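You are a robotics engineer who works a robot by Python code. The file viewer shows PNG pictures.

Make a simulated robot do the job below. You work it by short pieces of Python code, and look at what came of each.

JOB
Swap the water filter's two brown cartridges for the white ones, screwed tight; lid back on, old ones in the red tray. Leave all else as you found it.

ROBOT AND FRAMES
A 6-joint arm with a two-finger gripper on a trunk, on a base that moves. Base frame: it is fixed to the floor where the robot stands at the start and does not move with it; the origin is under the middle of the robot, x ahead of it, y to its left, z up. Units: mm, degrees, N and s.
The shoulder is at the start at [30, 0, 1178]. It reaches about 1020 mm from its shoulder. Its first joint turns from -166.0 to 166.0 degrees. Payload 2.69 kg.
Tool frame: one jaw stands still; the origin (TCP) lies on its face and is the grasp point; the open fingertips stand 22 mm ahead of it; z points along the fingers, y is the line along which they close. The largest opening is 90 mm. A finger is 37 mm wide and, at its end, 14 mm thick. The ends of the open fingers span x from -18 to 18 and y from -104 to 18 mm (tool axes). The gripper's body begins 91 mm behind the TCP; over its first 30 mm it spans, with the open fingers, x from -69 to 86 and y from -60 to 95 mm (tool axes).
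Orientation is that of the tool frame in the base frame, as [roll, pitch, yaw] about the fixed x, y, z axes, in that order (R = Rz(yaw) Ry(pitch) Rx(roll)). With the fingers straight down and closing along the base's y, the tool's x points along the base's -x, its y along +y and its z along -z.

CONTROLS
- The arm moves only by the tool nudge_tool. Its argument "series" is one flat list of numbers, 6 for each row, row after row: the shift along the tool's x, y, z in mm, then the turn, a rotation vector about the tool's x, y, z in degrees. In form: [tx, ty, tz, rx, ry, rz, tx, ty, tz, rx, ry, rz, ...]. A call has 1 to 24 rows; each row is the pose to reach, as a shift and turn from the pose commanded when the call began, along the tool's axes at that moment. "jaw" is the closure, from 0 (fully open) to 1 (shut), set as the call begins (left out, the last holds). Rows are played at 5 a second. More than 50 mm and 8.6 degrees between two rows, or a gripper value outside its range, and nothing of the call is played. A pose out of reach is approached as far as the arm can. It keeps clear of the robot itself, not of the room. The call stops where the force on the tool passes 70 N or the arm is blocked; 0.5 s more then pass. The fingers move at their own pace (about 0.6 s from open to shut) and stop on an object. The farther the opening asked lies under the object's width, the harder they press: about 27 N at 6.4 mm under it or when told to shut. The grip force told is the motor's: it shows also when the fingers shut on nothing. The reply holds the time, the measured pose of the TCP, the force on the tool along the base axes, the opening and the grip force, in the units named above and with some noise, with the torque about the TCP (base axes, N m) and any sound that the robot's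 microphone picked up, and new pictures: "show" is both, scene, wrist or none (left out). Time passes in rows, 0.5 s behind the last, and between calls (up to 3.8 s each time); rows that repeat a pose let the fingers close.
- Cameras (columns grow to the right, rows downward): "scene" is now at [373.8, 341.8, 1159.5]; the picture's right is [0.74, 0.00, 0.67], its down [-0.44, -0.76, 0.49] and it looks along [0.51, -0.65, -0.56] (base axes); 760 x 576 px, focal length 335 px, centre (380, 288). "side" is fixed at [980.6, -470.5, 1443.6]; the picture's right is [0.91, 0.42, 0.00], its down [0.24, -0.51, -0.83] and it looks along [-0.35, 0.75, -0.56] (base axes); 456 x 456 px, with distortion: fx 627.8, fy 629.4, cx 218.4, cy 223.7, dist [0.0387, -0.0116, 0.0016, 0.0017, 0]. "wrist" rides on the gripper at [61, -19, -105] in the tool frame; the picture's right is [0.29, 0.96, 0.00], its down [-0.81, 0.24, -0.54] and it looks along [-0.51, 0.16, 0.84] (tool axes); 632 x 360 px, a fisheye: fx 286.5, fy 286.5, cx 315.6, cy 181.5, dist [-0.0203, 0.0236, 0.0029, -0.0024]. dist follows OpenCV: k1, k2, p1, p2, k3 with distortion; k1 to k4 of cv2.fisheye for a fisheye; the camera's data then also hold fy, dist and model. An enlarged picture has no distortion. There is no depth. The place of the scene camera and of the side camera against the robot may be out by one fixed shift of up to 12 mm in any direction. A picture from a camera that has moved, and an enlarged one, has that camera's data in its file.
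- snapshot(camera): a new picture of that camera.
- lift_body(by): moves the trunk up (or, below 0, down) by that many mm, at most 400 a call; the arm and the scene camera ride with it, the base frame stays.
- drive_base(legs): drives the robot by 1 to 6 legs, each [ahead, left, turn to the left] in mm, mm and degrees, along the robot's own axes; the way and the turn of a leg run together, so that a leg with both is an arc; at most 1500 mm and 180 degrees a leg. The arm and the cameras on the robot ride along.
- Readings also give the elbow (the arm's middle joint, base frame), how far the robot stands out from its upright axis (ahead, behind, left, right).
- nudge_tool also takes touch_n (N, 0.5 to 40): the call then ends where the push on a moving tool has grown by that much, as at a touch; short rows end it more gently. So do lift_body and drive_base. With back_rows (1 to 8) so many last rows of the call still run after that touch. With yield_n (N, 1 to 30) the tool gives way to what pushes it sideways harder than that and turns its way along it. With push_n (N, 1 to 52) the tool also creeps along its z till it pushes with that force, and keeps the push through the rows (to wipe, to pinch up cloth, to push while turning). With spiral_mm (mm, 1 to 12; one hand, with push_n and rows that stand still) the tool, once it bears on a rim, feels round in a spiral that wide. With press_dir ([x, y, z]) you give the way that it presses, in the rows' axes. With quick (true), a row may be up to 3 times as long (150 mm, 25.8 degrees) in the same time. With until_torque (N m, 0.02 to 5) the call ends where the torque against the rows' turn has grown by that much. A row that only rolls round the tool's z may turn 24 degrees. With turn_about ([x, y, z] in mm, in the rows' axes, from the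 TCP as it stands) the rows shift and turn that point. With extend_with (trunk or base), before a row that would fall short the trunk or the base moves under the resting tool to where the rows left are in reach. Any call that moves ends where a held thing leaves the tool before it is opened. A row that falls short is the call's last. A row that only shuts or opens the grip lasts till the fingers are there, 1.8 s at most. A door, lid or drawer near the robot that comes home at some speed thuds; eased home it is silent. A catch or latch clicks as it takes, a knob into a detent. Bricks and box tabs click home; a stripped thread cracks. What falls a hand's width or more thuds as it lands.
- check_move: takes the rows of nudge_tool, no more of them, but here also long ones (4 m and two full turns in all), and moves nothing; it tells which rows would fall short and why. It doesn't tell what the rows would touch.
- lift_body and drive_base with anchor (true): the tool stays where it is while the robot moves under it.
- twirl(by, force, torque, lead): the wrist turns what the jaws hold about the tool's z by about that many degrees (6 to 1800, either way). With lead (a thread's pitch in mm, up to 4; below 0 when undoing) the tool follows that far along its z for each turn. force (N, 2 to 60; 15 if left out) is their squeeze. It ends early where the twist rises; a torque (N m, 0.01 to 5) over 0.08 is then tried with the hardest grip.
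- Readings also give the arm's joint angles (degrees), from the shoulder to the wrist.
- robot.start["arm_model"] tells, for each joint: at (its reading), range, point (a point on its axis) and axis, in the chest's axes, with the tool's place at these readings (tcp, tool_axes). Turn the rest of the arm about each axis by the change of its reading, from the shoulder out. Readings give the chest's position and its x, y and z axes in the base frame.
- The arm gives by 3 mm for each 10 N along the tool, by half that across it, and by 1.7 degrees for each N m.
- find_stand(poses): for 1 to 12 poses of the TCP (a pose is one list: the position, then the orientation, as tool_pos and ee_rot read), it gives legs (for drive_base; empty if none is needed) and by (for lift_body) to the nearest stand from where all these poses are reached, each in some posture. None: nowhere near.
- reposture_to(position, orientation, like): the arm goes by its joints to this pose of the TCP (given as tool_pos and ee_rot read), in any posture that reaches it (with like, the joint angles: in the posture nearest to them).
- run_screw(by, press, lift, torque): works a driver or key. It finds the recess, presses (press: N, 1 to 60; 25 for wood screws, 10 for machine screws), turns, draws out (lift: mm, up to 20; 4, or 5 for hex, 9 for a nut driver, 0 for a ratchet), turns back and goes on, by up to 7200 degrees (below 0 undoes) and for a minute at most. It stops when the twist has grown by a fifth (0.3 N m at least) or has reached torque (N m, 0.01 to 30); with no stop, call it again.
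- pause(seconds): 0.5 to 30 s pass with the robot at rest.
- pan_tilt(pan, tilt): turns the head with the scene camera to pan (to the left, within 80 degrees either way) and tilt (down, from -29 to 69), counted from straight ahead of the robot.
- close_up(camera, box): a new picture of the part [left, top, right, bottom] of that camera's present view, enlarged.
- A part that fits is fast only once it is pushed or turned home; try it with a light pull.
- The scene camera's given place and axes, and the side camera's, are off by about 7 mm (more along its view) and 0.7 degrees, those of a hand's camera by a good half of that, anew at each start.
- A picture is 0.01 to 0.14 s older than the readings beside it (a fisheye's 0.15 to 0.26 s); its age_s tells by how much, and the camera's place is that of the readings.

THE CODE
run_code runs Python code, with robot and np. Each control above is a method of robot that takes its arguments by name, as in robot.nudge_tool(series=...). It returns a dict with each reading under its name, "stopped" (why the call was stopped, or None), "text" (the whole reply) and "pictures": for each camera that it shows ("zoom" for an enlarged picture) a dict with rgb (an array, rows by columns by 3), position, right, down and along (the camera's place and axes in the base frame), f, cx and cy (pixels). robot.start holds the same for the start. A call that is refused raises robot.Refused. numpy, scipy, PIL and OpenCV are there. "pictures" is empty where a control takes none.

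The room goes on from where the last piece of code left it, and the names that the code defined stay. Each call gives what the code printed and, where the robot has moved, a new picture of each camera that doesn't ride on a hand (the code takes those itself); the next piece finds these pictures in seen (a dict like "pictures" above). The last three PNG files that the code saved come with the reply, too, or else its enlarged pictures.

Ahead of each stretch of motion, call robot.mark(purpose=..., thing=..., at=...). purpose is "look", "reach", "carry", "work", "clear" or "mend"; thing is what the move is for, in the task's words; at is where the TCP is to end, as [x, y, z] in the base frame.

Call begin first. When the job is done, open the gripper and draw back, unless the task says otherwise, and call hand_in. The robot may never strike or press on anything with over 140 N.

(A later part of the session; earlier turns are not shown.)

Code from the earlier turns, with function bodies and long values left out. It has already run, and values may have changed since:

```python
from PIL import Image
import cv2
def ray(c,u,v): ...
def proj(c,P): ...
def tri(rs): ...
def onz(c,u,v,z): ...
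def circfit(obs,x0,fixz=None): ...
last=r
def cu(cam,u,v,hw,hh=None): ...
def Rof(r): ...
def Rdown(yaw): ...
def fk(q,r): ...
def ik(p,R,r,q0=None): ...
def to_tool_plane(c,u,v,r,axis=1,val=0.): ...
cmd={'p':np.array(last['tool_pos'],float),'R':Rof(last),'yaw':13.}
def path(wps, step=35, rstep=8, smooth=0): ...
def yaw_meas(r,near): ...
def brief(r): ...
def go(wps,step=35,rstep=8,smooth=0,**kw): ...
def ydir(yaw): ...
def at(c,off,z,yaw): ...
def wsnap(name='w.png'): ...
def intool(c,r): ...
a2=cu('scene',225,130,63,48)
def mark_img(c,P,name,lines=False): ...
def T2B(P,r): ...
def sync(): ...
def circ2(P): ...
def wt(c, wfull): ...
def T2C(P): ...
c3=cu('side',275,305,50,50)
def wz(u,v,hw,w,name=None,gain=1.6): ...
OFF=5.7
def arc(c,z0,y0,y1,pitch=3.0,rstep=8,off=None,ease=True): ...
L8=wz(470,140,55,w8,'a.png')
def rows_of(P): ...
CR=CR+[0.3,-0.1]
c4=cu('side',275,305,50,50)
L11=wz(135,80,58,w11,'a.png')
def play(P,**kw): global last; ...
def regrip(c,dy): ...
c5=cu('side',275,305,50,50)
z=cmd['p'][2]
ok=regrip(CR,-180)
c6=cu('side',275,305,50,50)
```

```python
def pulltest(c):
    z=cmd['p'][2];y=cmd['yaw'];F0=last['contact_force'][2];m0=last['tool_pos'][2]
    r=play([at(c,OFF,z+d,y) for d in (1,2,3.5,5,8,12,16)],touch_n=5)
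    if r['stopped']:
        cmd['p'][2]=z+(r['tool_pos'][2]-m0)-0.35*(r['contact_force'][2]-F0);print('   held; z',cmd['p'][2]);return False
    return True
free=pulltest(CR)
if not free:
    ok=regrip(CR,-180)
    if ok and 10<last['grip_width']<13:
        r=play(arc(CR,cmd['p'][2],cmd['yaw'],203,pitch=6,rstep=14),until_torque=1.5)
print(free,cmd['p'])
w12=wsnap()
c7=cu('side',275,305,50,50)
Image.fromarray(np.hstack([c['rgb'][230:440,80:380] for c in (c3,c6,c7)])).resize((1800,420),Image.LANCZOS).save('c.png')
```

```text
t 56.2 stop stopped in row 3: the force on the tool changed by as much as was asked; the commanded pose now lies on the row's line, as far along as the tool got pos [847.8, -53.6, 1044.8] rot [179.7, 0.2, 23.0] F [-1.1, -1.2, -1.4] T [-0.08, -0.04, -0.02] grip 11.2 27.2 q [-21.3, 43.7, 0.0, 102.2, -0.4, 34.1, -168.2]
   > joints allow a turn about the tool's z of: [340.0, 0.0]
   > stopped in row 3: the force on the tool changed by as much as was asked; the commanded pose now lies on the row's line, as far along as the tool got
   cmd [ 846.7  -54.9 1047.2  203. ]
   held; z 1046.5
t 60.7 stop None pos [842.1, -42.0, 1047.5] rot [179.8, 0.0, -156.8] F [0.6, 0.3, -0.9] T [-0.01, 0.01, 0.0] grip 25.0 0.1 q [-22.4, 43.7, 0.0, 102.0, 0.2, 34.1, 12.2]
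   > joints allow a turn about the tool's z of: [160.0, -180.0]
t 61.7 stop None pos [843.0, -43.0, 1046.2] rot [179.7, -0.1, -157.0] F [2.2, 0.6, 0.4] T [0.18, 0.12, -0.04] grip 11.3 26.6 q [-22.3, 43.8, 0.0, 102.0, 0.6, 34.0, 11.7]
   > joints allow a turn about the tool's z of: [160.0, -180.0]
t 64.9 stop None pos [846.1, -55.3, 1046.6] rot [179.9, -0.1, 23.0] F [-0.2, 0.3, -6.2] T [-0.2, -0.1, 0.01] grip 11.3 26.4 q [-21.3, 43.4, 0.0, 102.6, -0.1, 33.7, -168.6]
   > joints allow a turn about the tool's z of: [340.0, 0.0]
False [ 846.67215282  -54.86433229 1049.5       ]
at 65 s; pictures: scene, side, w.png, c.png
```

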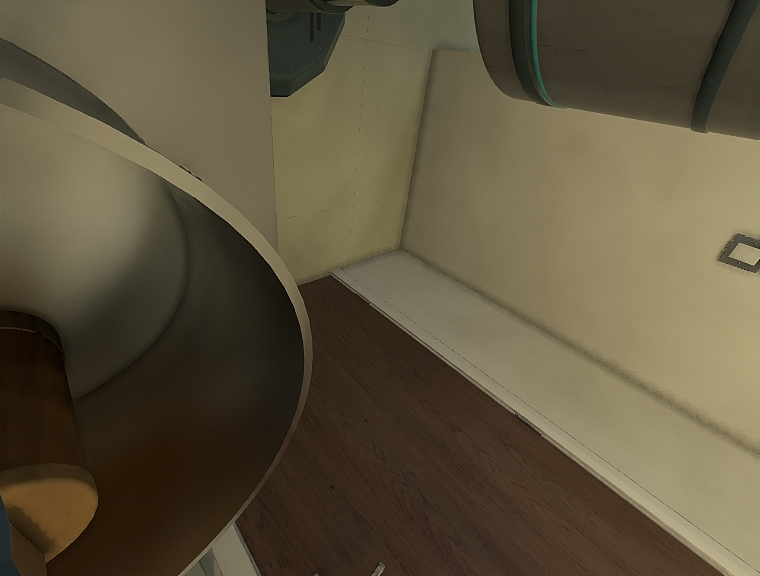

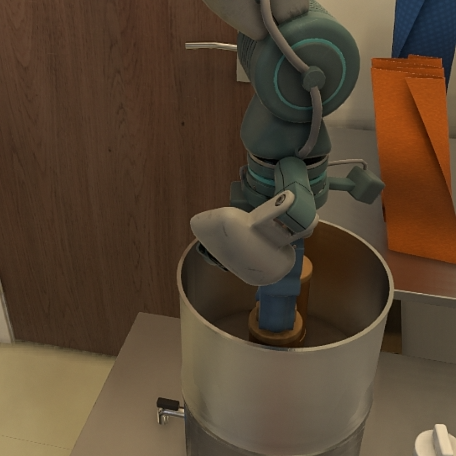

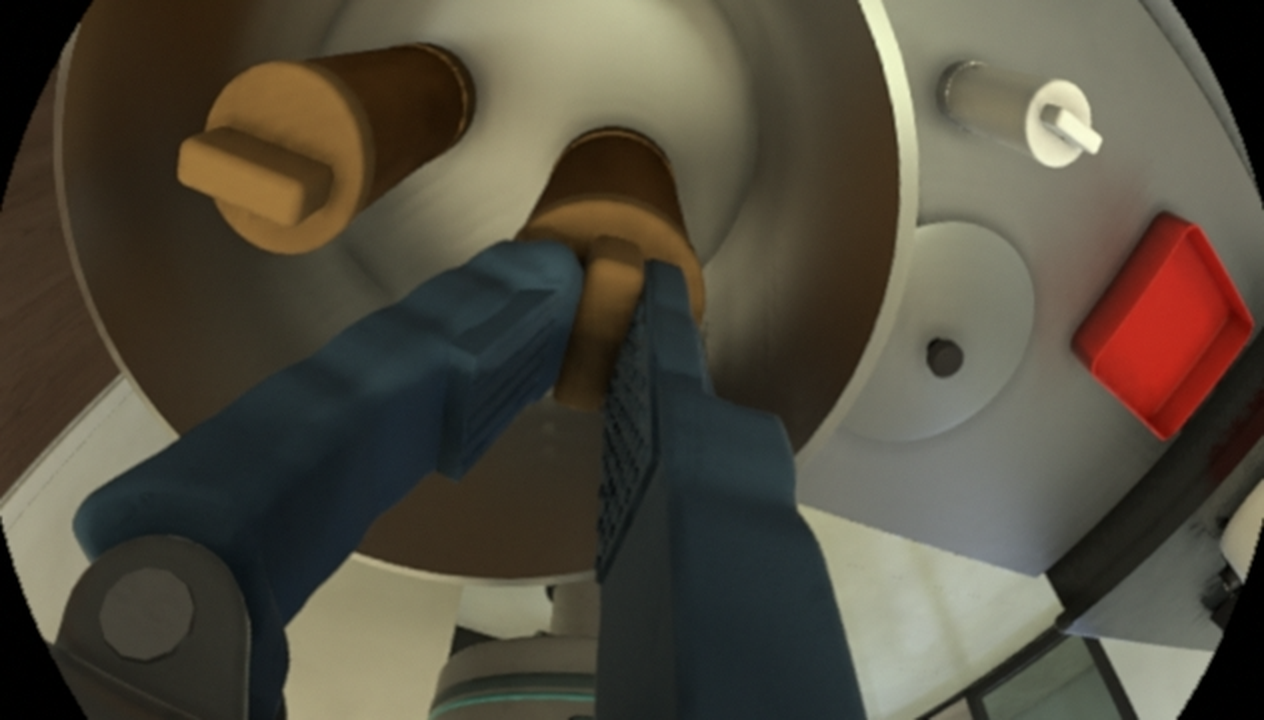

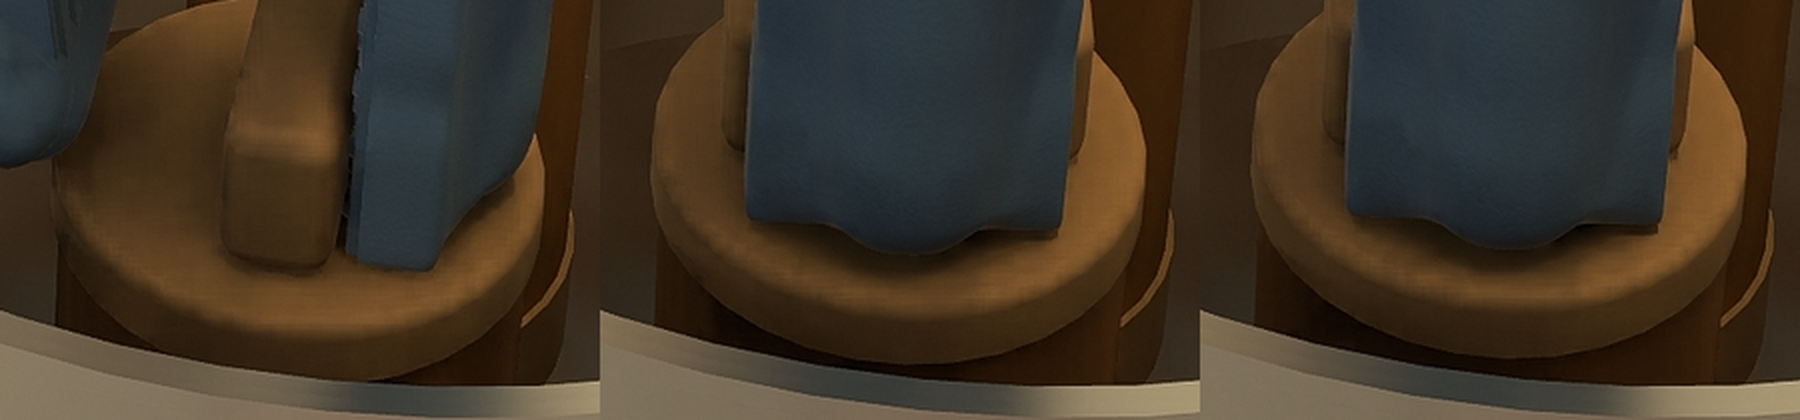

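```python
def regrip(c,dy,z=None):
    zc=cmd['p'][2];z=zc if z is None else z
    y0=cmd['yaw'];y1=y0+dy
    T=np.array(arc(c,z+25,y0,y1,pitch=0,rstep=21,off=7));a=at(c,6.6,0,y0)[:2];b=at(c,6.6,0,y1)[:2]
    T[:,:2]=a+(b-a)*(np.arange(1,len(T)+1)/len(T))[:,None]
    P=[at(c,OFF,z,y0),at(c,6.8,z+1,y0),at(c,7,z+13,y0),at(c,6.6,z+25,y0)]+list(T)+[at(c,7.5,z+22,y1),at(c,7.5,z+12,y1),at(c,7.2,z+4,y1),at(c,6.6,z+0.3,y1)]
    r=play(P,jaw=0.72)
    if r['stopped'] or np.linalg.norm(r['contact_force'])>6: return False
    play([at(c,OFF,z,y1)]*2,jaw=1.0);return 10<last['grip_width']<13
zg=1046.5;tot=820
for i in range(3):
    zg+=0.7
    if not regrip(CR,-180,zg): break
    r=play(arc(CR,zg,cmd['yaw'],203,pitch=6,rstep=14),until_torque=1.5);tot+=180
    print('total',tot)
    if r['stopped'] or r['contact_force'][2]>-3.5: break
w12=wsnap()
c8=cu('side',275,305,50,50)
Image.fromarray(np.hstack([c['rgb'][230:440,80:380] for c in (c3,c7,c8)])).resize((1800,420),Image.LANCZOS).save('c.png')
```

```text
t 68.9 stop None pos [841.8, -43.4, 1045.0] rot [179.9, -0.2, -156.9] F [-1.0, 0.0, 0.3] T [0.04, -0.02, -0.05] grip 25.1 0.1 q [-22.4, 43.8, 0.0, 101.7, 0.3, 34.5, 12.1]
   > joints allow a turn about the tool's z of: [160.0, -180.0]
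t 69.9 stop None pos [842.9, -42.6, 1045.3] rot [179.6, 0.3, -156.9] F [0.5, -1.6, -0.3] T [0.14, 0.08, -0.03] grip 10.9 27.1 q [-22.3, 43.7, 0.0, 102.1, 0.5, 33.7, 11.8]
   > joints allow a turn about the tool's z of: [160.0, -180.0]
t 73.1 stop None pos [847.6, -53.9, 1047.1] rot [179.7, 0.2, 23.0] F [-1.3, 0.2, -7.4] T [-0.06, -0.05, 0.02] grip 10.9 26.7 q [-21.3, 43.5, 0.0, 102.3, -0.4, 34.3, -168.3]
   > joints allow a turn about the tool's z of: [340.0, 0.0]
total 1000
t 77.1 stop None pos [843.8, -41.9, 1046.4] rot [180.0, -0.2, -156.9] F [0.7, -0.4, 0.7] T [0.01, -0.04, -0.02] grip 25.2 0.0 q [-22.5, 43.8, 0.0, 101.6, 0.0, 34.6, 12.5]
   > joints allow a turn about the tool's z of: [160.0, -180.0]
t 78.1 stop None pos [843.3, -43.1, 1047.1] rot [179.6, -0.2, -156.9] F [-1.3, -1.0, 0.8] T [0.32, 0.11, 0.03] grip 11.1 27.1 q [-22.2, 43.8, 0.0, 101.7, 0.9, 34.4, 11.4]
   > joints allow a turn about the tool's z of: [160.0, -180.0]
t 81.3 stop None pos [846.6, -53.5, 1049.4] rot [180.0, 0.2, 23.1] F [0.4, -1.7, -2.7] T [-0.22, -0.15, -0.03] grip 11.1 27.2 q [-21.3, 43.2, 0.0, 102.3, -0.2, 34.4, -168.5]
   > joints allow a turn about the tool's z of: [340.0, 0.0]
total 1180
at 81 s; pictures: scene, side, w.png, c.png
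```

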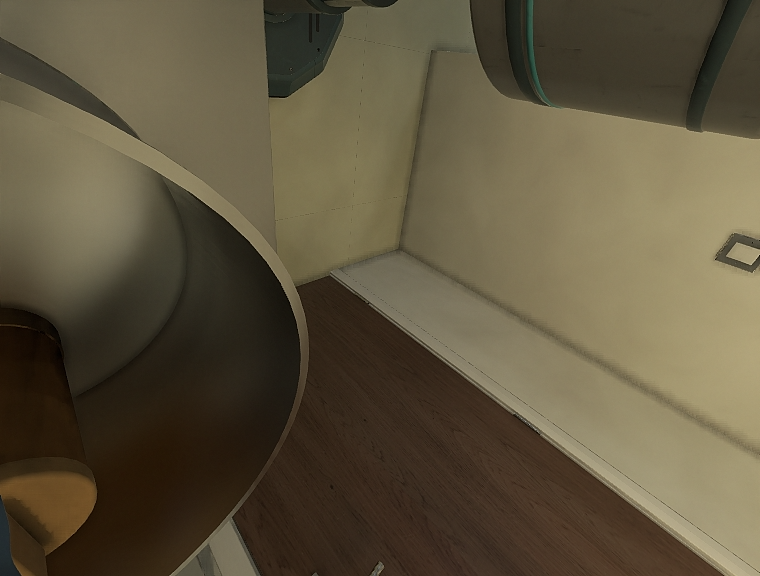

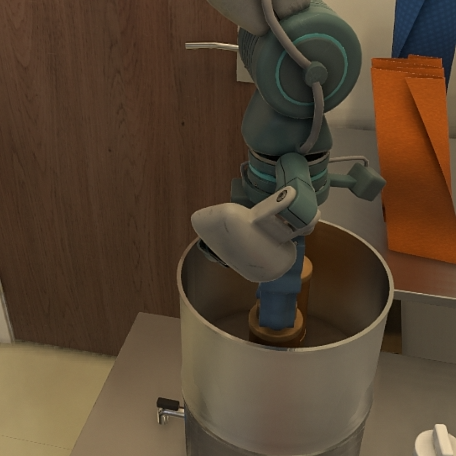

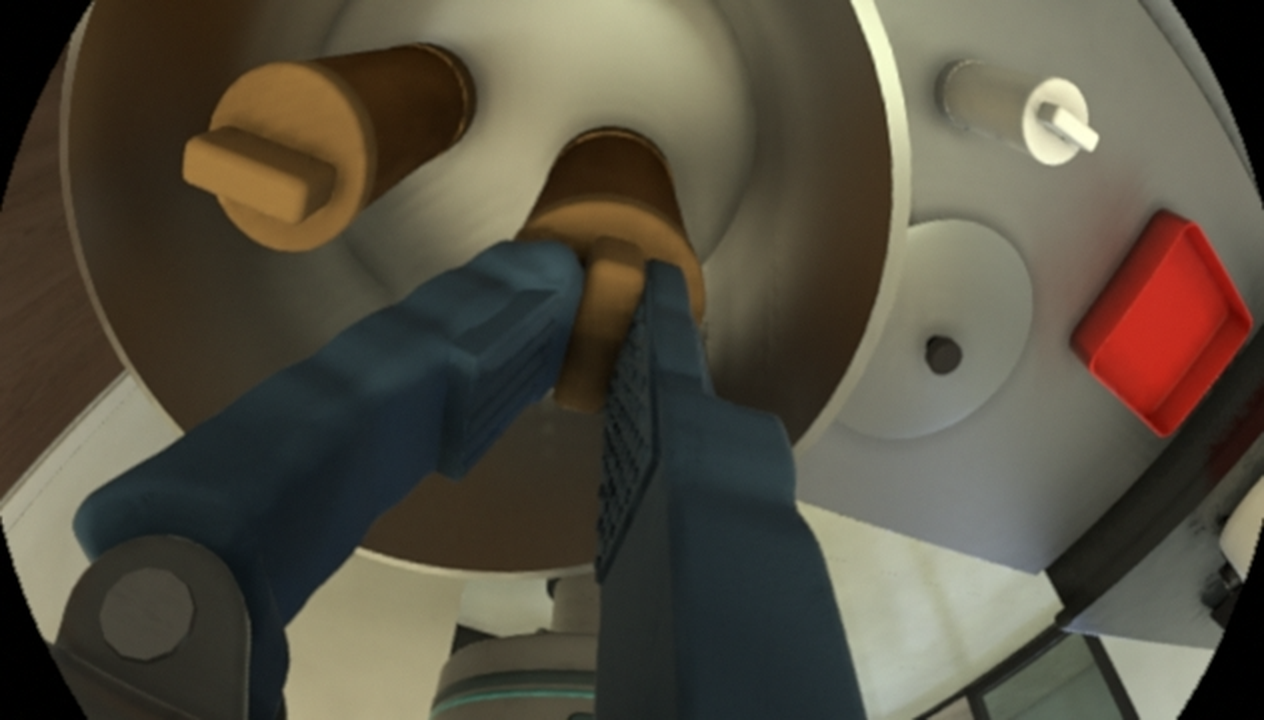

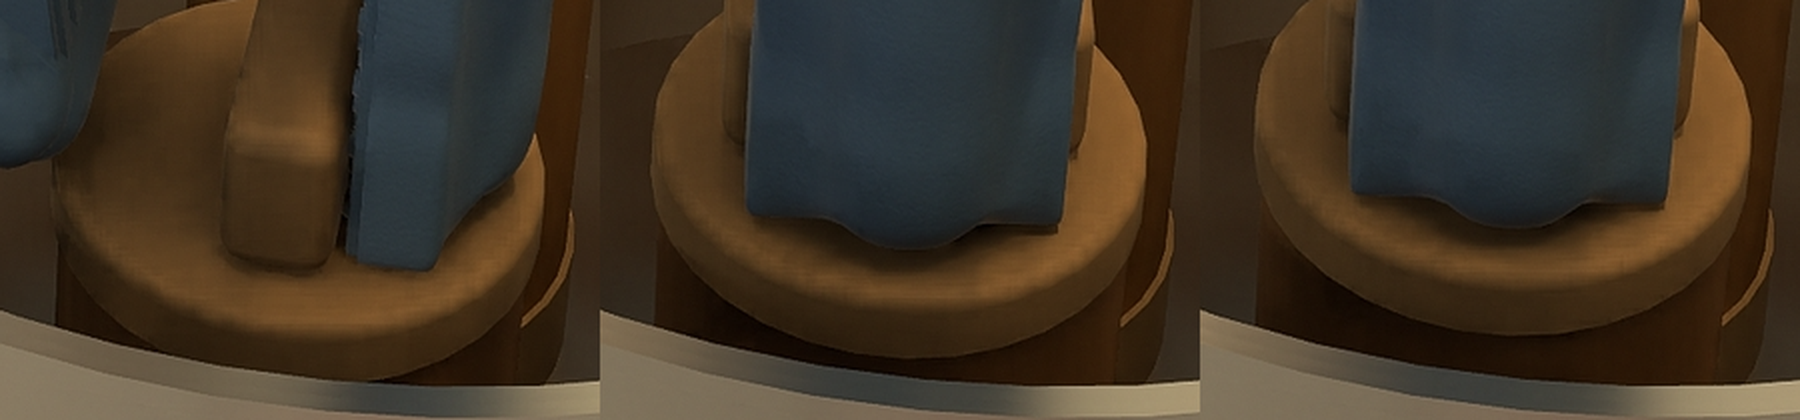

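```python
robot.mark(purpose='carry',thing="brown cartridge",at=[1065,-630,900])
print(cmd['p'],CR)
free=pulltest(CR)
if free:
    go([at(CR,OFF,1205,203)],step=32)
w13=wsnap()
```

```text
[ 846.67215282  -54.86433229 1050.9       ] [844.44498539 -49.61745462]
t 83.1 stop None pos [847.6, -54.5, 1066.7] rot [-179.7, 0.3, 22.7] F [-0.3, -0.5, -1.5] T [-0.01, 0.01, 0.03] grip 11.0 26.7 q [-21.1, 41.4, 0.0, 102.5, 0.5, 36.1, -169.2]
   > joints allow a turn about the tool's z of: [340.0, 0.0]
t 84.8 stop None pos [848.1, -53.3, 1205.0] rot [-179.7, 0.4, 22.7] F [0.1, -0.7, -2.0] T [0.0, -0.05, 0.04] grip 11.0 27.3 q [-21.1, 29.1, 0.0, 98.7, 0.4, 52.2, -169.0]
   > joints allow a turn about the tool's z of: [340.0, 0.0]
at 85 s; pictures: scene, side, w.png
```

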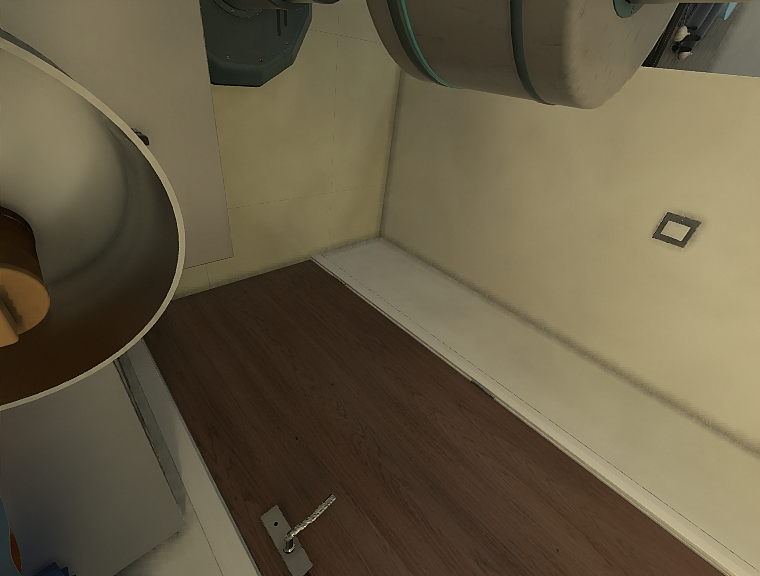

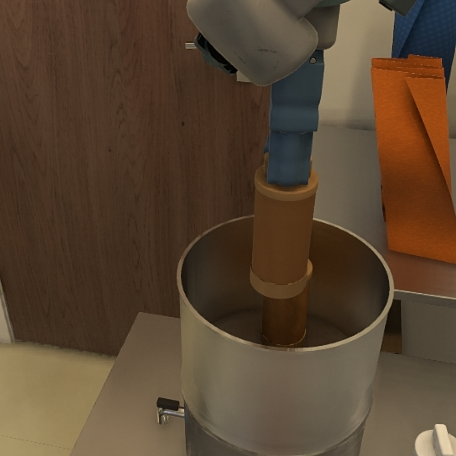

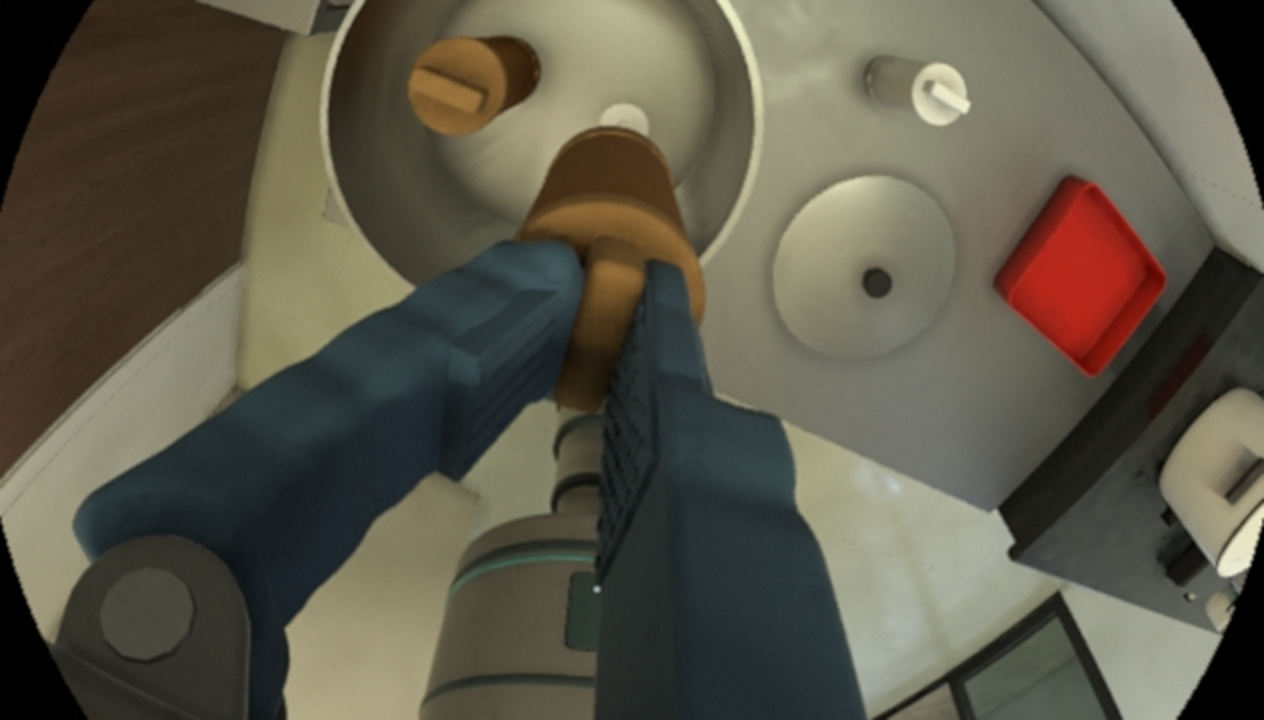

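```python
w13=robot.snapshot(camera='wrist')['pictures']['wrist'];r13=last;cmd13=dict(cmd)
def wb(ct,cm):
    # tool-frame wrist picture -> my commanded base frame
    d=dict(ct);d['position']=cm['p']+cm['R'].apply(ct['position'])
    for k in('right','down','along'): d[k]=cm['R'].apply(ct[k])
    return d
n13=wz(305,85,40,w13,'a.png',1.1);t13=wz(535,140,62,w13,'b.png',1.1);B13=wz(462,50,32,w13);L13=wz(235,42,38,w13)
s13=cu('side',282,230,85,85);Image.fromarray(s13['rgb']).resize((912,912),Image.LANCZOS).save('c.png')
```

```text
at 85 s; pictures: a.png, b.png, c.png
```

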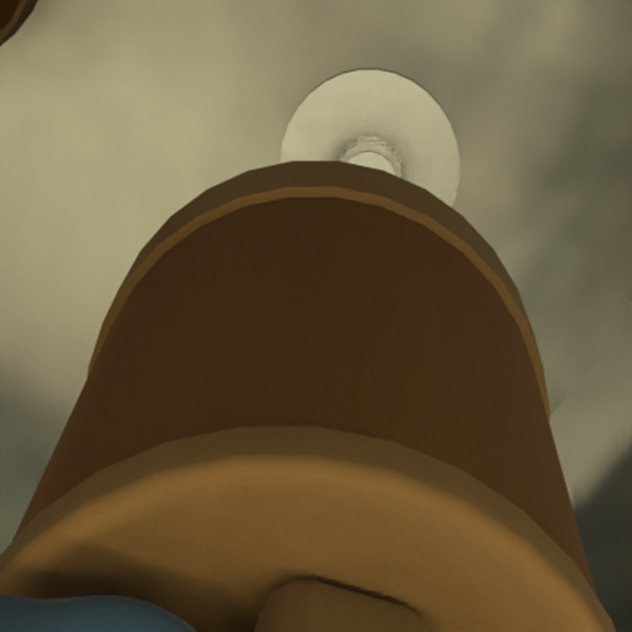

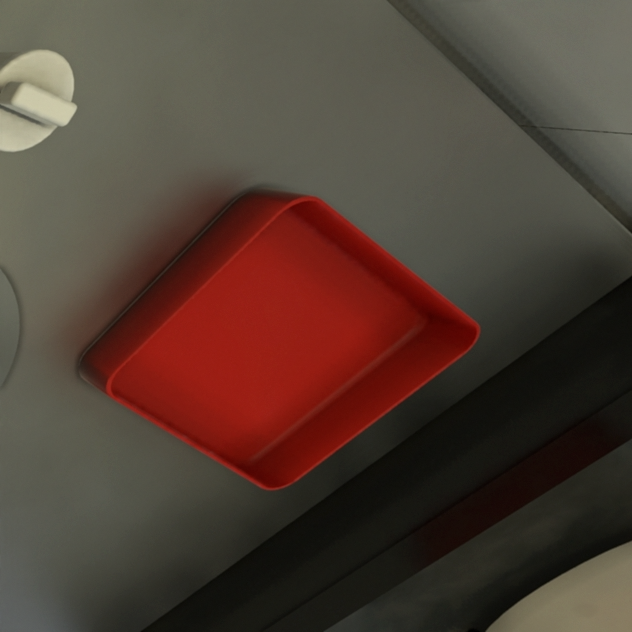

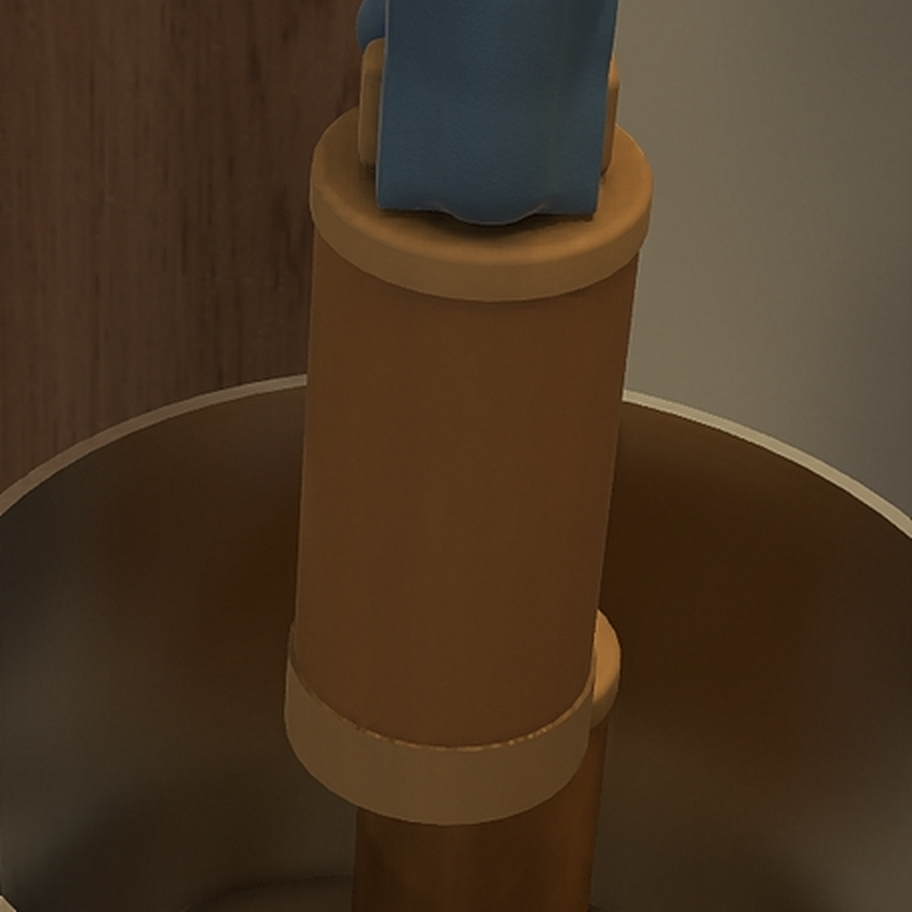

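```python
cm13=dict(p=cmd13['p'],R=Rof(r13))
for cm in (cmd13,cm13):
    T=np.array([onz(wb(t13,cm),*p,818) for p in [(106,391),(311,196),(480,328),(273,490)]]);print(np.round(T),T.mean(0))
print('table back edge',[np.round(onz(wb(t13,cm13),*p,772)) for p in [(388,0),(520,125),(630,232)]])
print('counter',[np.round(onz(wb(t13,cm13),*p,772)) for p in [(142,630),(630,278)]])
print('bottom',to_tool_plane(s13,437/2,824/2,last,1,20.3),'collar top',to_tool_plane(s13,440/2,750/2,last,1,20.3),'disc under',to_tool_plane(s13,480/2,301/2,last,1,20.3),'disc top',to_tool_plane(s13,483/2,255/2,last,1,20.3))
col13=[(89,372),(130,280),(215,209),(310,186),(410,204),(490,264),(535,345),(549,410)]
for z in (112,115,118): print(z,circ2([onz(n13,*p,z) for p in col13]))
for z in (285,292,299): print('washer',z,circ2([onz(n13,*p,z) for p in [(280,155),(305,97),(370,68),(435,97),(460,160),(453,203)]]))
print('stud',circ2([onz(n13,*p,280) for p in [(347,161),(368,151),(394,170)]]))
# left brown
Lt=[(204,275),(215,220),(265,175),(255,415),(330,485),(400,523),(470,537),(530,520)]
for z in (19,21,23): 
    c,r_,e=circ2([onz(L11,*p,z) for p in Lt]);print('L',z,(at(CR,OFF,0,203)[:3]+Rdown(203).apply([c[0]-0.3,c[1],0]))[:2],2*r_,e)
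Lt8=[(505,280),(490,215),(440,163),(497,335),(385,473),(300,515),(210,533),(130,510)]
for z in (19,21,23): 
    c,r_,e=circ2([onz(L8,*p,z) for p in Lt8]);print('L8',z,(at(CR,OFF,0,-7.6)[:3]+Rdown(-7.6).apply([c[0]-0.3,c[1],0]))[:2],2*r_,e)
```

```text
[[ 989. -490.  818.]
 [1159. -455.  818.]
 [1207. -665.  818.]
 [1038. -705.  818.]] [1098.3645773  -578.66473454  818.        ]
[[ 983. -487.  818.]
 [1152. -452.  818.]
 [1198. -661.  818.]
 [1030. -701.  818.]] [1090.93386547 -575.42358846  818.        ]
table back edge [array([1257., -399.,  772.]), array([1292., -558.,  772.]), array([1326., -717.,  772.])]
counter [array([ 862., -861.,  772.]), array([1317., -764.,  772.])]
bottom [ -2.05905888  20.3        123.49434721] collar top [ -2.53200181  20.3        107.90098621] disc under [-1.9560363  20.3        23.04964359] disc top [-2.05982133 20.3        15.21392968]
112 (array([ 2.54602554, -7.8443411 ]), np.float64(25.63741910796714), np.float64(0.12843950920030356))
115 (array([ 1.70666038, -7.71529753]), np.float64(25.991038681870148), np.float64(0.13021108863755024))
118 (array([ 0.86729521, -7.58625396]), np.float64(26.344658255773144), np.float64(0.13198266807479805))
washer 285 (array([ 4.23262746, -4.43182591]), np.float64(16.743676466923137), np.float64(0.05861501221387839))
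washer 292 (array([ 3.17200875, -4.20294699]), np.float64(17.04381919488335), np.float64(0.059665729462267905))
washer 299 (array([ 2.11139003, -3.97406806]), np.float64(17.34396192284355), np.float64(0.0607164467106612))
stud (array([ 2.57143018, -4.26790622]), np.float64(5.163953452198915), np.float64(7.251946429389431e-16))
L 19 [827.20432503  41.09885932] 51.85863248468867 0.2627035339398135
L 21 [826.0664759   41.99002999] 52.691702886048716 0.2669236710312133
L 23 [824.92862677  42.88120066] 53.52477328740945 0.2711438081226164
L8 19 [821.42948386  38.65723193] 51.757795946961366 0.1846873630137496
L8 21 [822.08894005  40.124353  ] 52.58924648426162 0.18765422828304965
L8 23 [822.74839623  41.59147408] 53.42069702156279 0.19062109355235293
at 85 s; pictures: none, as the robot has not moved
```

```python
Image.fromarray(B13['rgb']).save('a.png')
P1=np.array([1072,-630.]);P2=np.array([1052,-541.])
Pth=path([at([900,-220],OFF,1210,150),at(P1+[-10,30],OFF,1080,45),at(P1,OFF,985,16),at(P1,OFF,922,13)],step=42,rstep=8.2,smooth=25)
print(len(Pth));print(np.round(Pth[[3,5,7,-6,-4,-2]]))
print(robot.check_move(series=rows_of(Pth[1::2]))['text'])
```

```text
26
[[ 873. -144. 1208.  175.]
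 [ 888. -196. 1209.  159.]
 [ 908. -249. 1201.  143.]
 [1060. -600. 1062.   40.]
 [1067. -617. 1010.   24.]
 [1071. -624.  942.   14.]]
every row is in reach
at 85 s; pictures: scene, side, a.png
```

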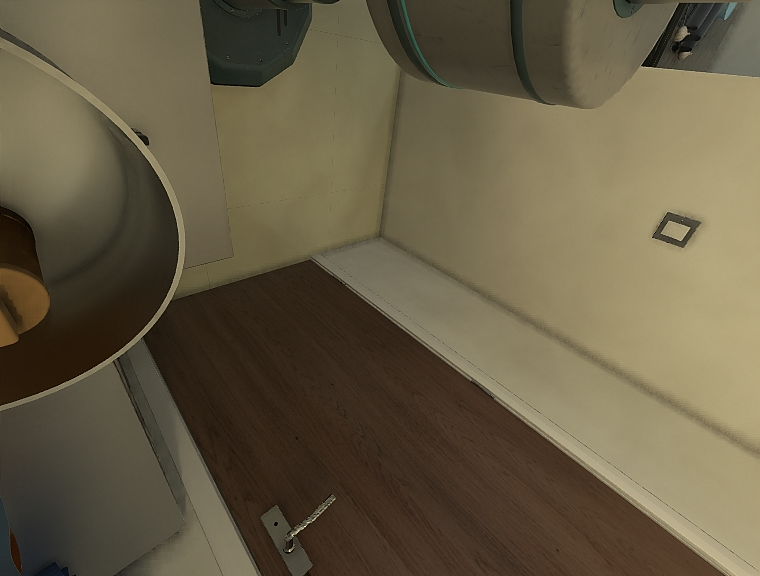

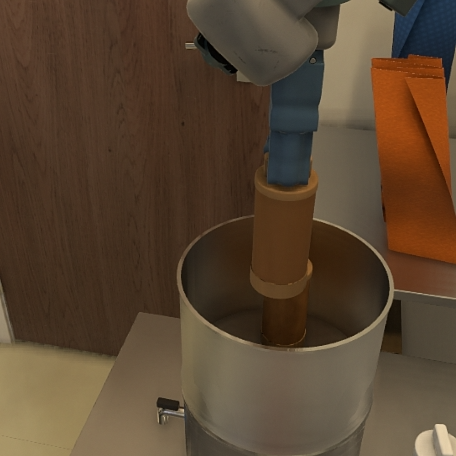

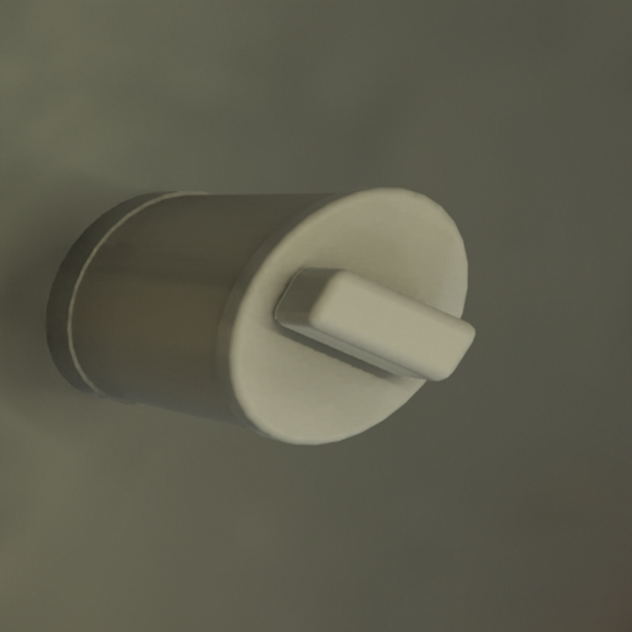

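```python
cb=wb(B13,cm13);Q=np.array([onz(cb,*p,898) for p in [(340,270),(308,322),(477,328),(440,383)]]);d=(Q[0]+Q[1]-Q[2]-Q[3]);CB=Q.mean(0)[:2];YB=np.degrees(np.arctan2(d[1],d[0]));print(CB,YB)
Q=np.array([onz(a2,*p,898) for p in [(400,245),(463,220),(497,489),(558,462)]]);d=(Q[0]+Q[1]-Q[2]-Q[3]);print('A',Q.mean(0),np.degrees(np.arctan2(d[1],d[0])))
assert 95<YB<135
go([at([900,-220],OFF,1210,170),at(P1+[-10,30],OFF,1080,YB),at(P1,OFF,985,YB),at(P1,OFF,920,YB)],step=42,rstep=8.2,smooth=25)
r=go([at(P1,OFF,893,YB)],step=3,touch_n=2.5)
w14=wsnap()
```

```text
[1035.81318577 -215.72920412] 110.81118224724015
A [1024.03711405   -4.20399365  898.        ] 110.90092495938455
t 89.9 stop None pos [1067.8, -630.9, 917.5] rot [179.9, 0.1, -69.2] F [-0.1, -0.1, -1.2] T [0.01, -0.01, -0.02] grip 11.3 26.6 q [34.3, 77.3, 0.0, 50.7, 0.0, 52.0, -132.2]
   > joints allow a turn about the tool's z of: [300.0, -40.0]
t 92.2 stop stopped in row 9: the force on the tool changed by as much as was asked; the commanded pose now lies on the row's line, as far along as the tool got pos [1067.2, -630.3, 898.3] rot [179.9, 0.1, -69.2] F [0.6, 0.7, 0.6] T [0.03, -0.08, -0.04] grip 11.3 26.7 q [34.3, 79.7, 0.0, 48.8, 0.0, 51.5, -132.2]
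   > joints allow a turn about the tool's z of: [300.0, -40.0]
   > stopped in row 9: the force on the tool changed by as much as was asked; the commanded pose now lies on the row's line, as far along as the tool got
   cmd [1066.7 -632.   900.3  110.8]
at 92 s; pictures: scene, side, w.png
```

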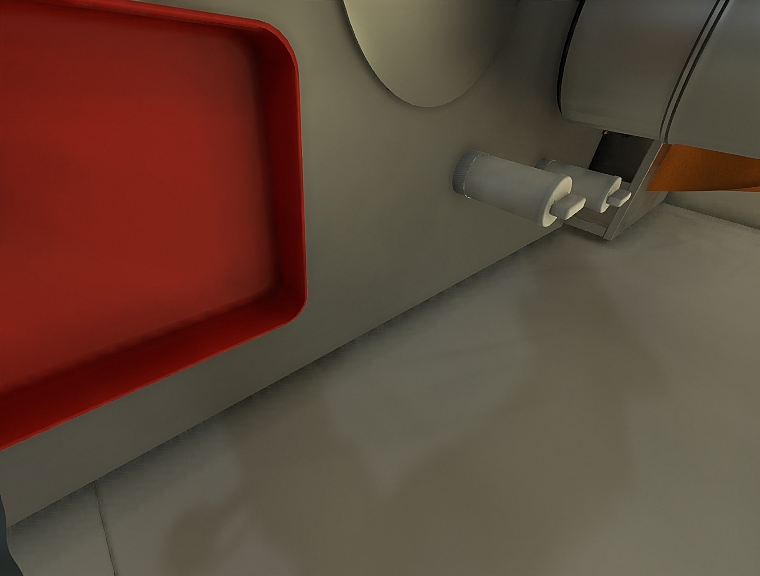

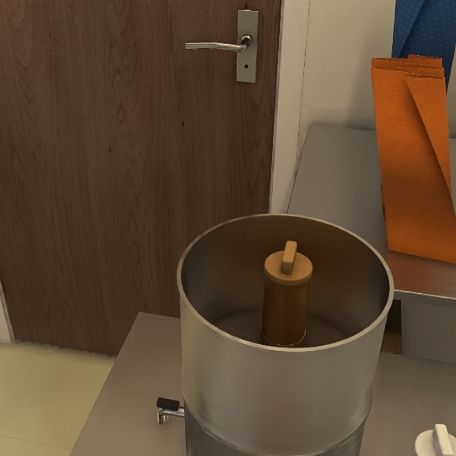

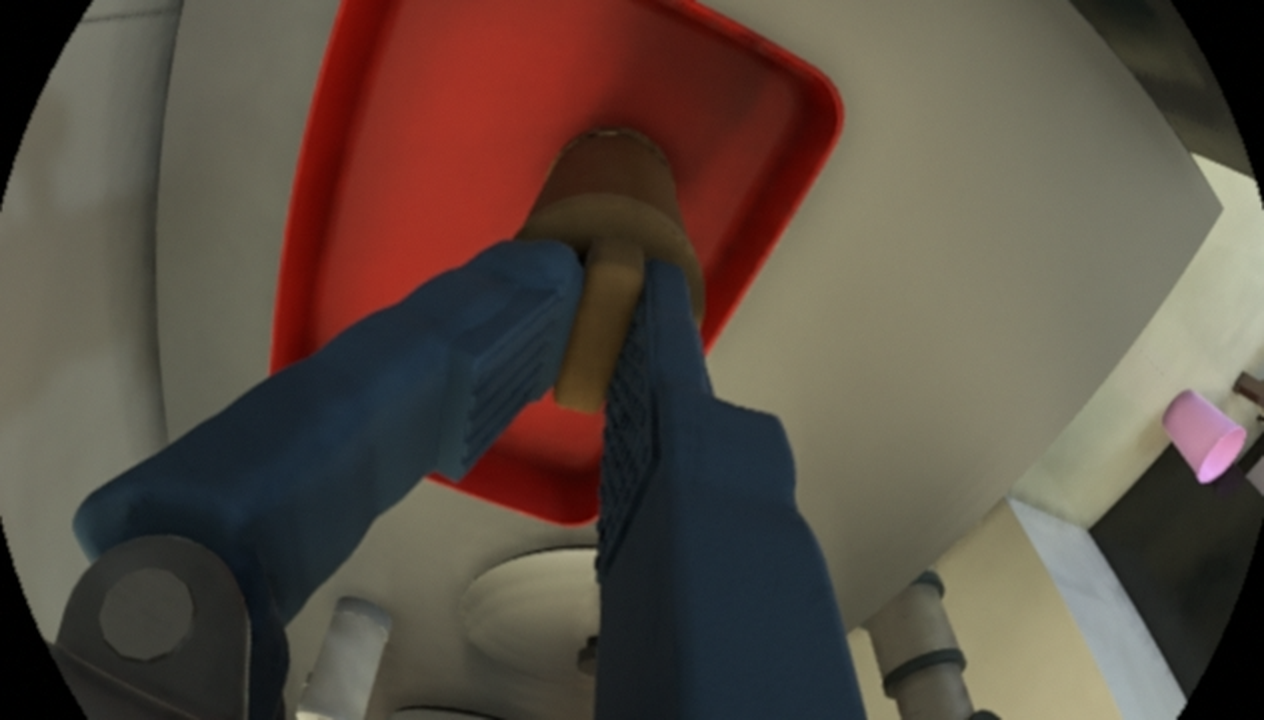

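```python
z=cmd['p'][2]
robot.mark(purpose='clear',thing="brown cartridge",at=list(at(P1,9,950,YB)[:3]))
play([at(P1,OFF,z,YB),at(P1,OFF+.5,z,YB),at(P1,8,z+1,YB),at(P1,9,z+12,YB),at(P1,9,z+32,YB)],jaw=0.68)
robot.mark(purpose='reach',thing="white cartridge",at=list(at(CB,OFF,897,YB)[:3]))
go([at(P1+[0,20],9,985,YB),at(CB+[0,-40],9,985,YB),at(CB,9,945,YB)],step=42,smooth=25)
w15=wsnap()
```

```text
t 94.1 stop None pos [1064.2, -631.8, 928.7] rot [180.0, 0.2, -69.2] F [-0.6, 0.5, 0.4] T [0.0, -0.02, 0.02] grip 29.3 0.0 q [34.6, 75.5, 0.0, 52.7, 0.2, 51.9, -132.5]
   > joints allow a turn about the tool's z of: [300.0, -40.0]
t 97.8 stop None pos [1028.1, -218.2, 943.7] rot [180.0, 0.1, -69.2] F [0.0, 0.1, 0.4] T [0.01, -0.01, -0.01] grip 29.3 0.1 q [0.0, 64.4, 0.0, 76.0, 0.2, 39.5, -98.0]
   > joints allow a turn about the tool's z of: [270.0, -70.0]
at 98 s; pictures: scene, side, w.png
```

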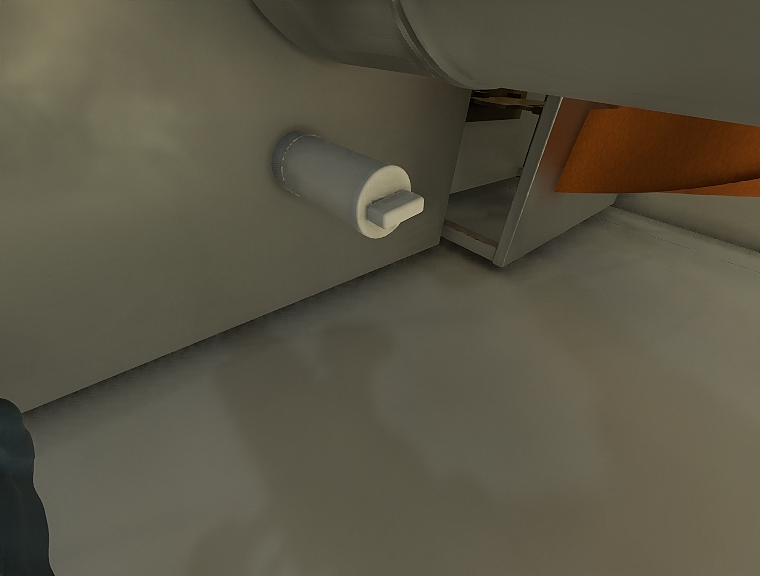

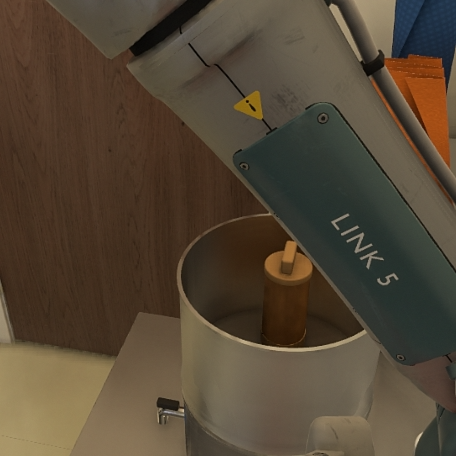

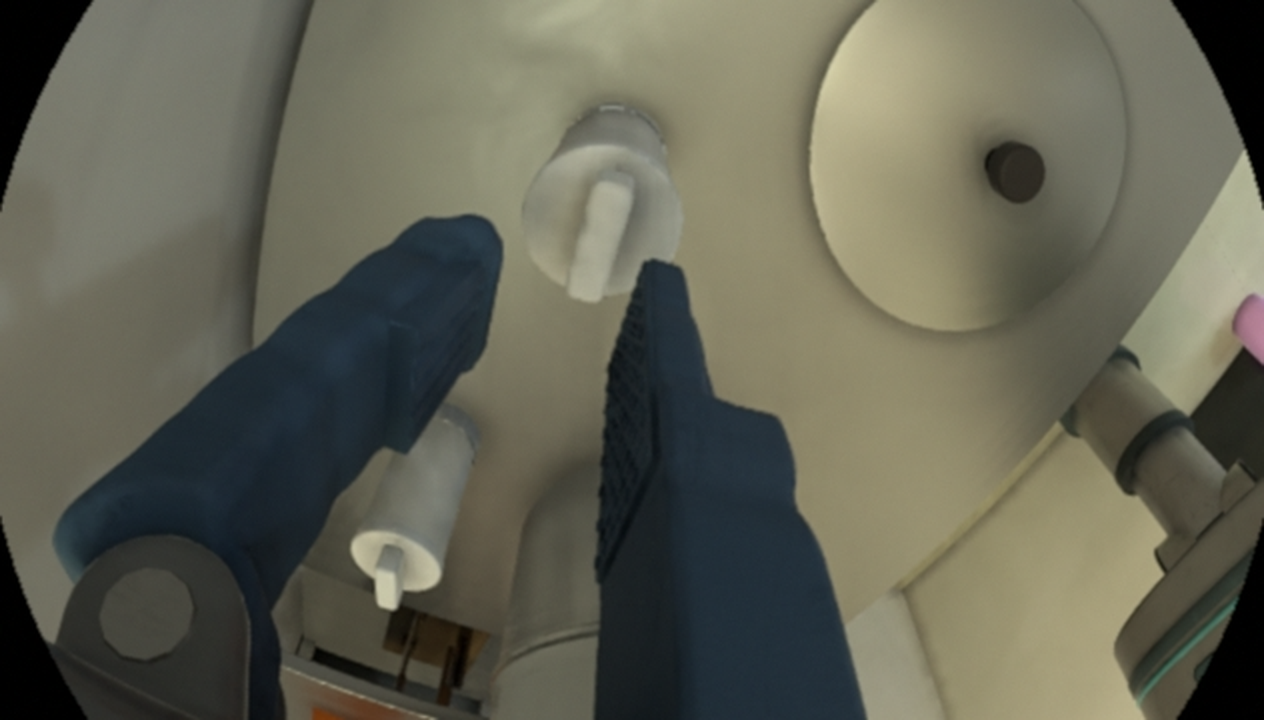

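```python
w15=robot.snapshot(camera='wrist')['pictures']['wrist']
f15=wz(303,115,53,w15,'a.png',1.0)
```

```text
at 98 s; pictures: a.png
```

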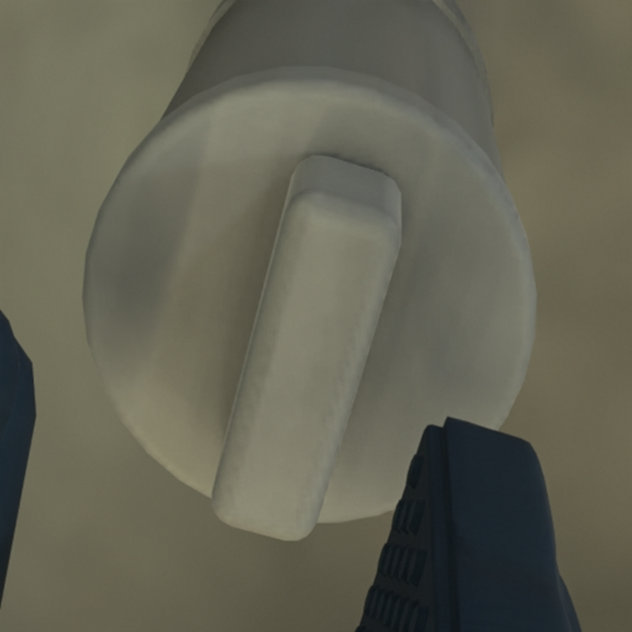

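```python
def fitdisc(c,pts,dia=52.0,z0=60):
    f=lambda z:circ2([onz(c,*p,z) for p in pts])
    a,b=f(z0)[1],f(z0+10)[1];z=z0+10*(dia/2-a)/(b-a);cc,r_,e=f(z);return np.r_[cc,z],e
def findir(c,z,l1,l2,r1,r2):
    Q=[onz(c,*p,z) for p in (l1,l2,r1,r2)];d=Q[0]-Q[1]+Q[2]-Q[3];return np.degrees(np.arctan2(d[1],d[0]))
D,e=fitdisc(f15,[(83,298),(97,370),(140,443),(205,496),(330,523),(390,511),(505,420),(536,300),(515,207),(100,207)]);a=findir(f15,D[2]-17,(283,225),(213,495),(398,250),(319,515));print(D,e,a)
A15=wz(200,280,36,w15,'b.png',1.0);cmd15=dict(cmd);r15=last
CB=T2C(D+[0.5,0,0])[:2];YB2=YB-a;ZB=cmd['p'][2]-(D[2]-19.3);print(CB,YB2,ZB)
assert abs(a)<5 and 890<ZB<903
go([at(CB,7.6,ZB+24,YB2),at(CB,7.2,ZB+6,YB2)],step=16,smooth=4)
r=go([at(CB,6.8,ZB-3,YB2)],step=2,touch_n=2)
```

```text
[ 4.94895085 -9.30322522 68.95506448] 0.08644731849430291 -0.21989303945666638
[1038.03258197 -220.71491284] 111.03107528669682 895.3449355150321
t 99.0 stop None pos [1030.7, -224.1, 899.6] rot [180.0, 0.0, -69.2] F [0.0, 0.6, -0.1] T [0.01, 0.0, -0.02] grip 29.3 0.1 q [0.5, 69.5, 0.0, 72.8, 0.2, 37.6, -98.5]
   > joints allow a turn about the tool's z of: [270.0, -70.0]
t 100.7 stop stopped in row 6: the force on the tool changed by as much as was asked; the commanded pose now lies on the row's line, as far along as the tool got pos [1031.6, -222.8, 892.9] rot [180.0, 0.0, -69.2] F [-0.1, 0.6, 1.5] T [-0.04, 0.03, -0.04] grip 29.3 0.1 q [0.4, 70.3, 0.0, 72.0, 0.2, 37.5, -98.4]
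   > joints allow a turn about the tool's z of: [270.0, -70.0]
   > stopped in row 6: the force on the tool changed by as much as was asked; the commanded pose now lies on the row's line, as far along as the tool got
   cmd [1031.6 -223.2  894.1  111. ]
at 101 s; pictures: scene, side, b.png
```

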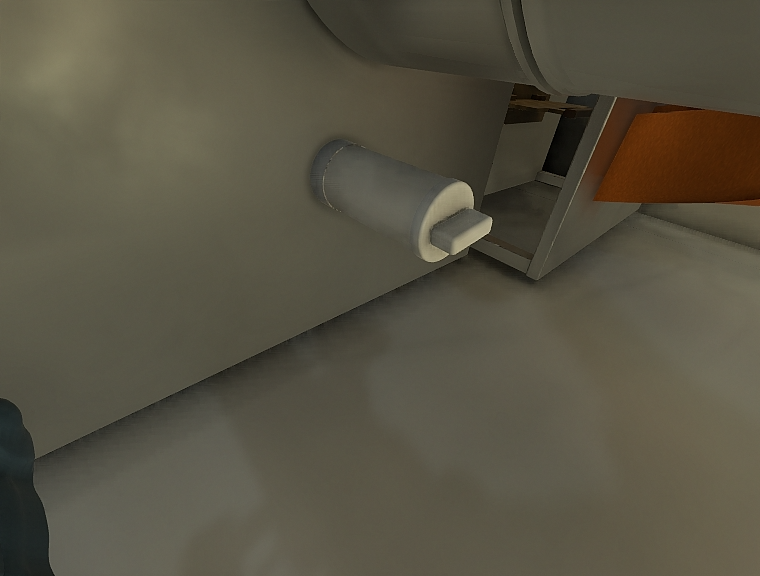

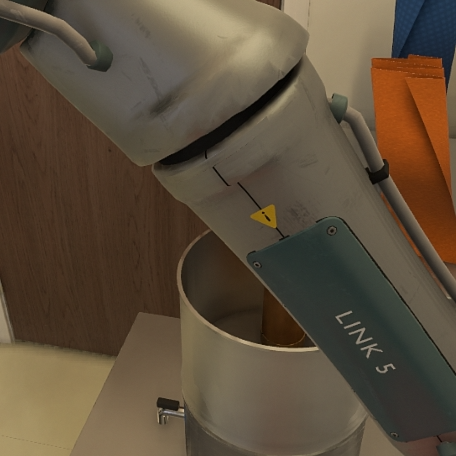

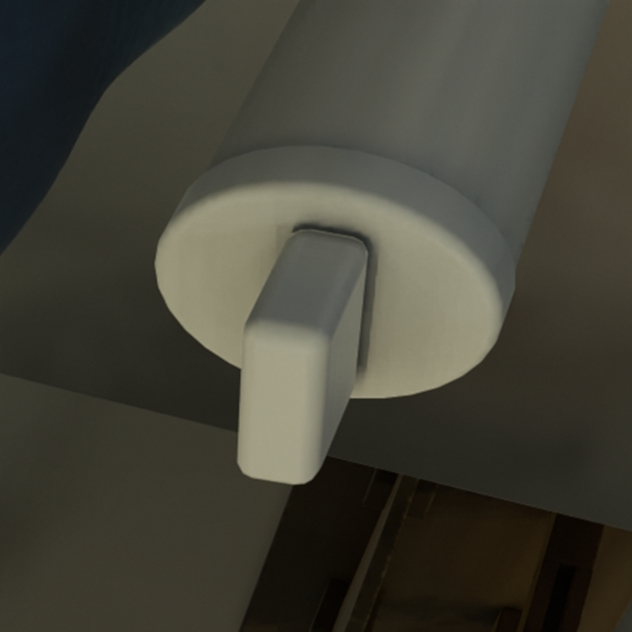

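```python
w16=robot.snapshot(camera='wrist')['pictures']['wrist']
f16=wz(300,155,60,w16,'a.png',1.1);b16=wz(305,85,40,w16,'b.png',1.1)
```

```text
at 101 s; pictures: a.png, b.png
```

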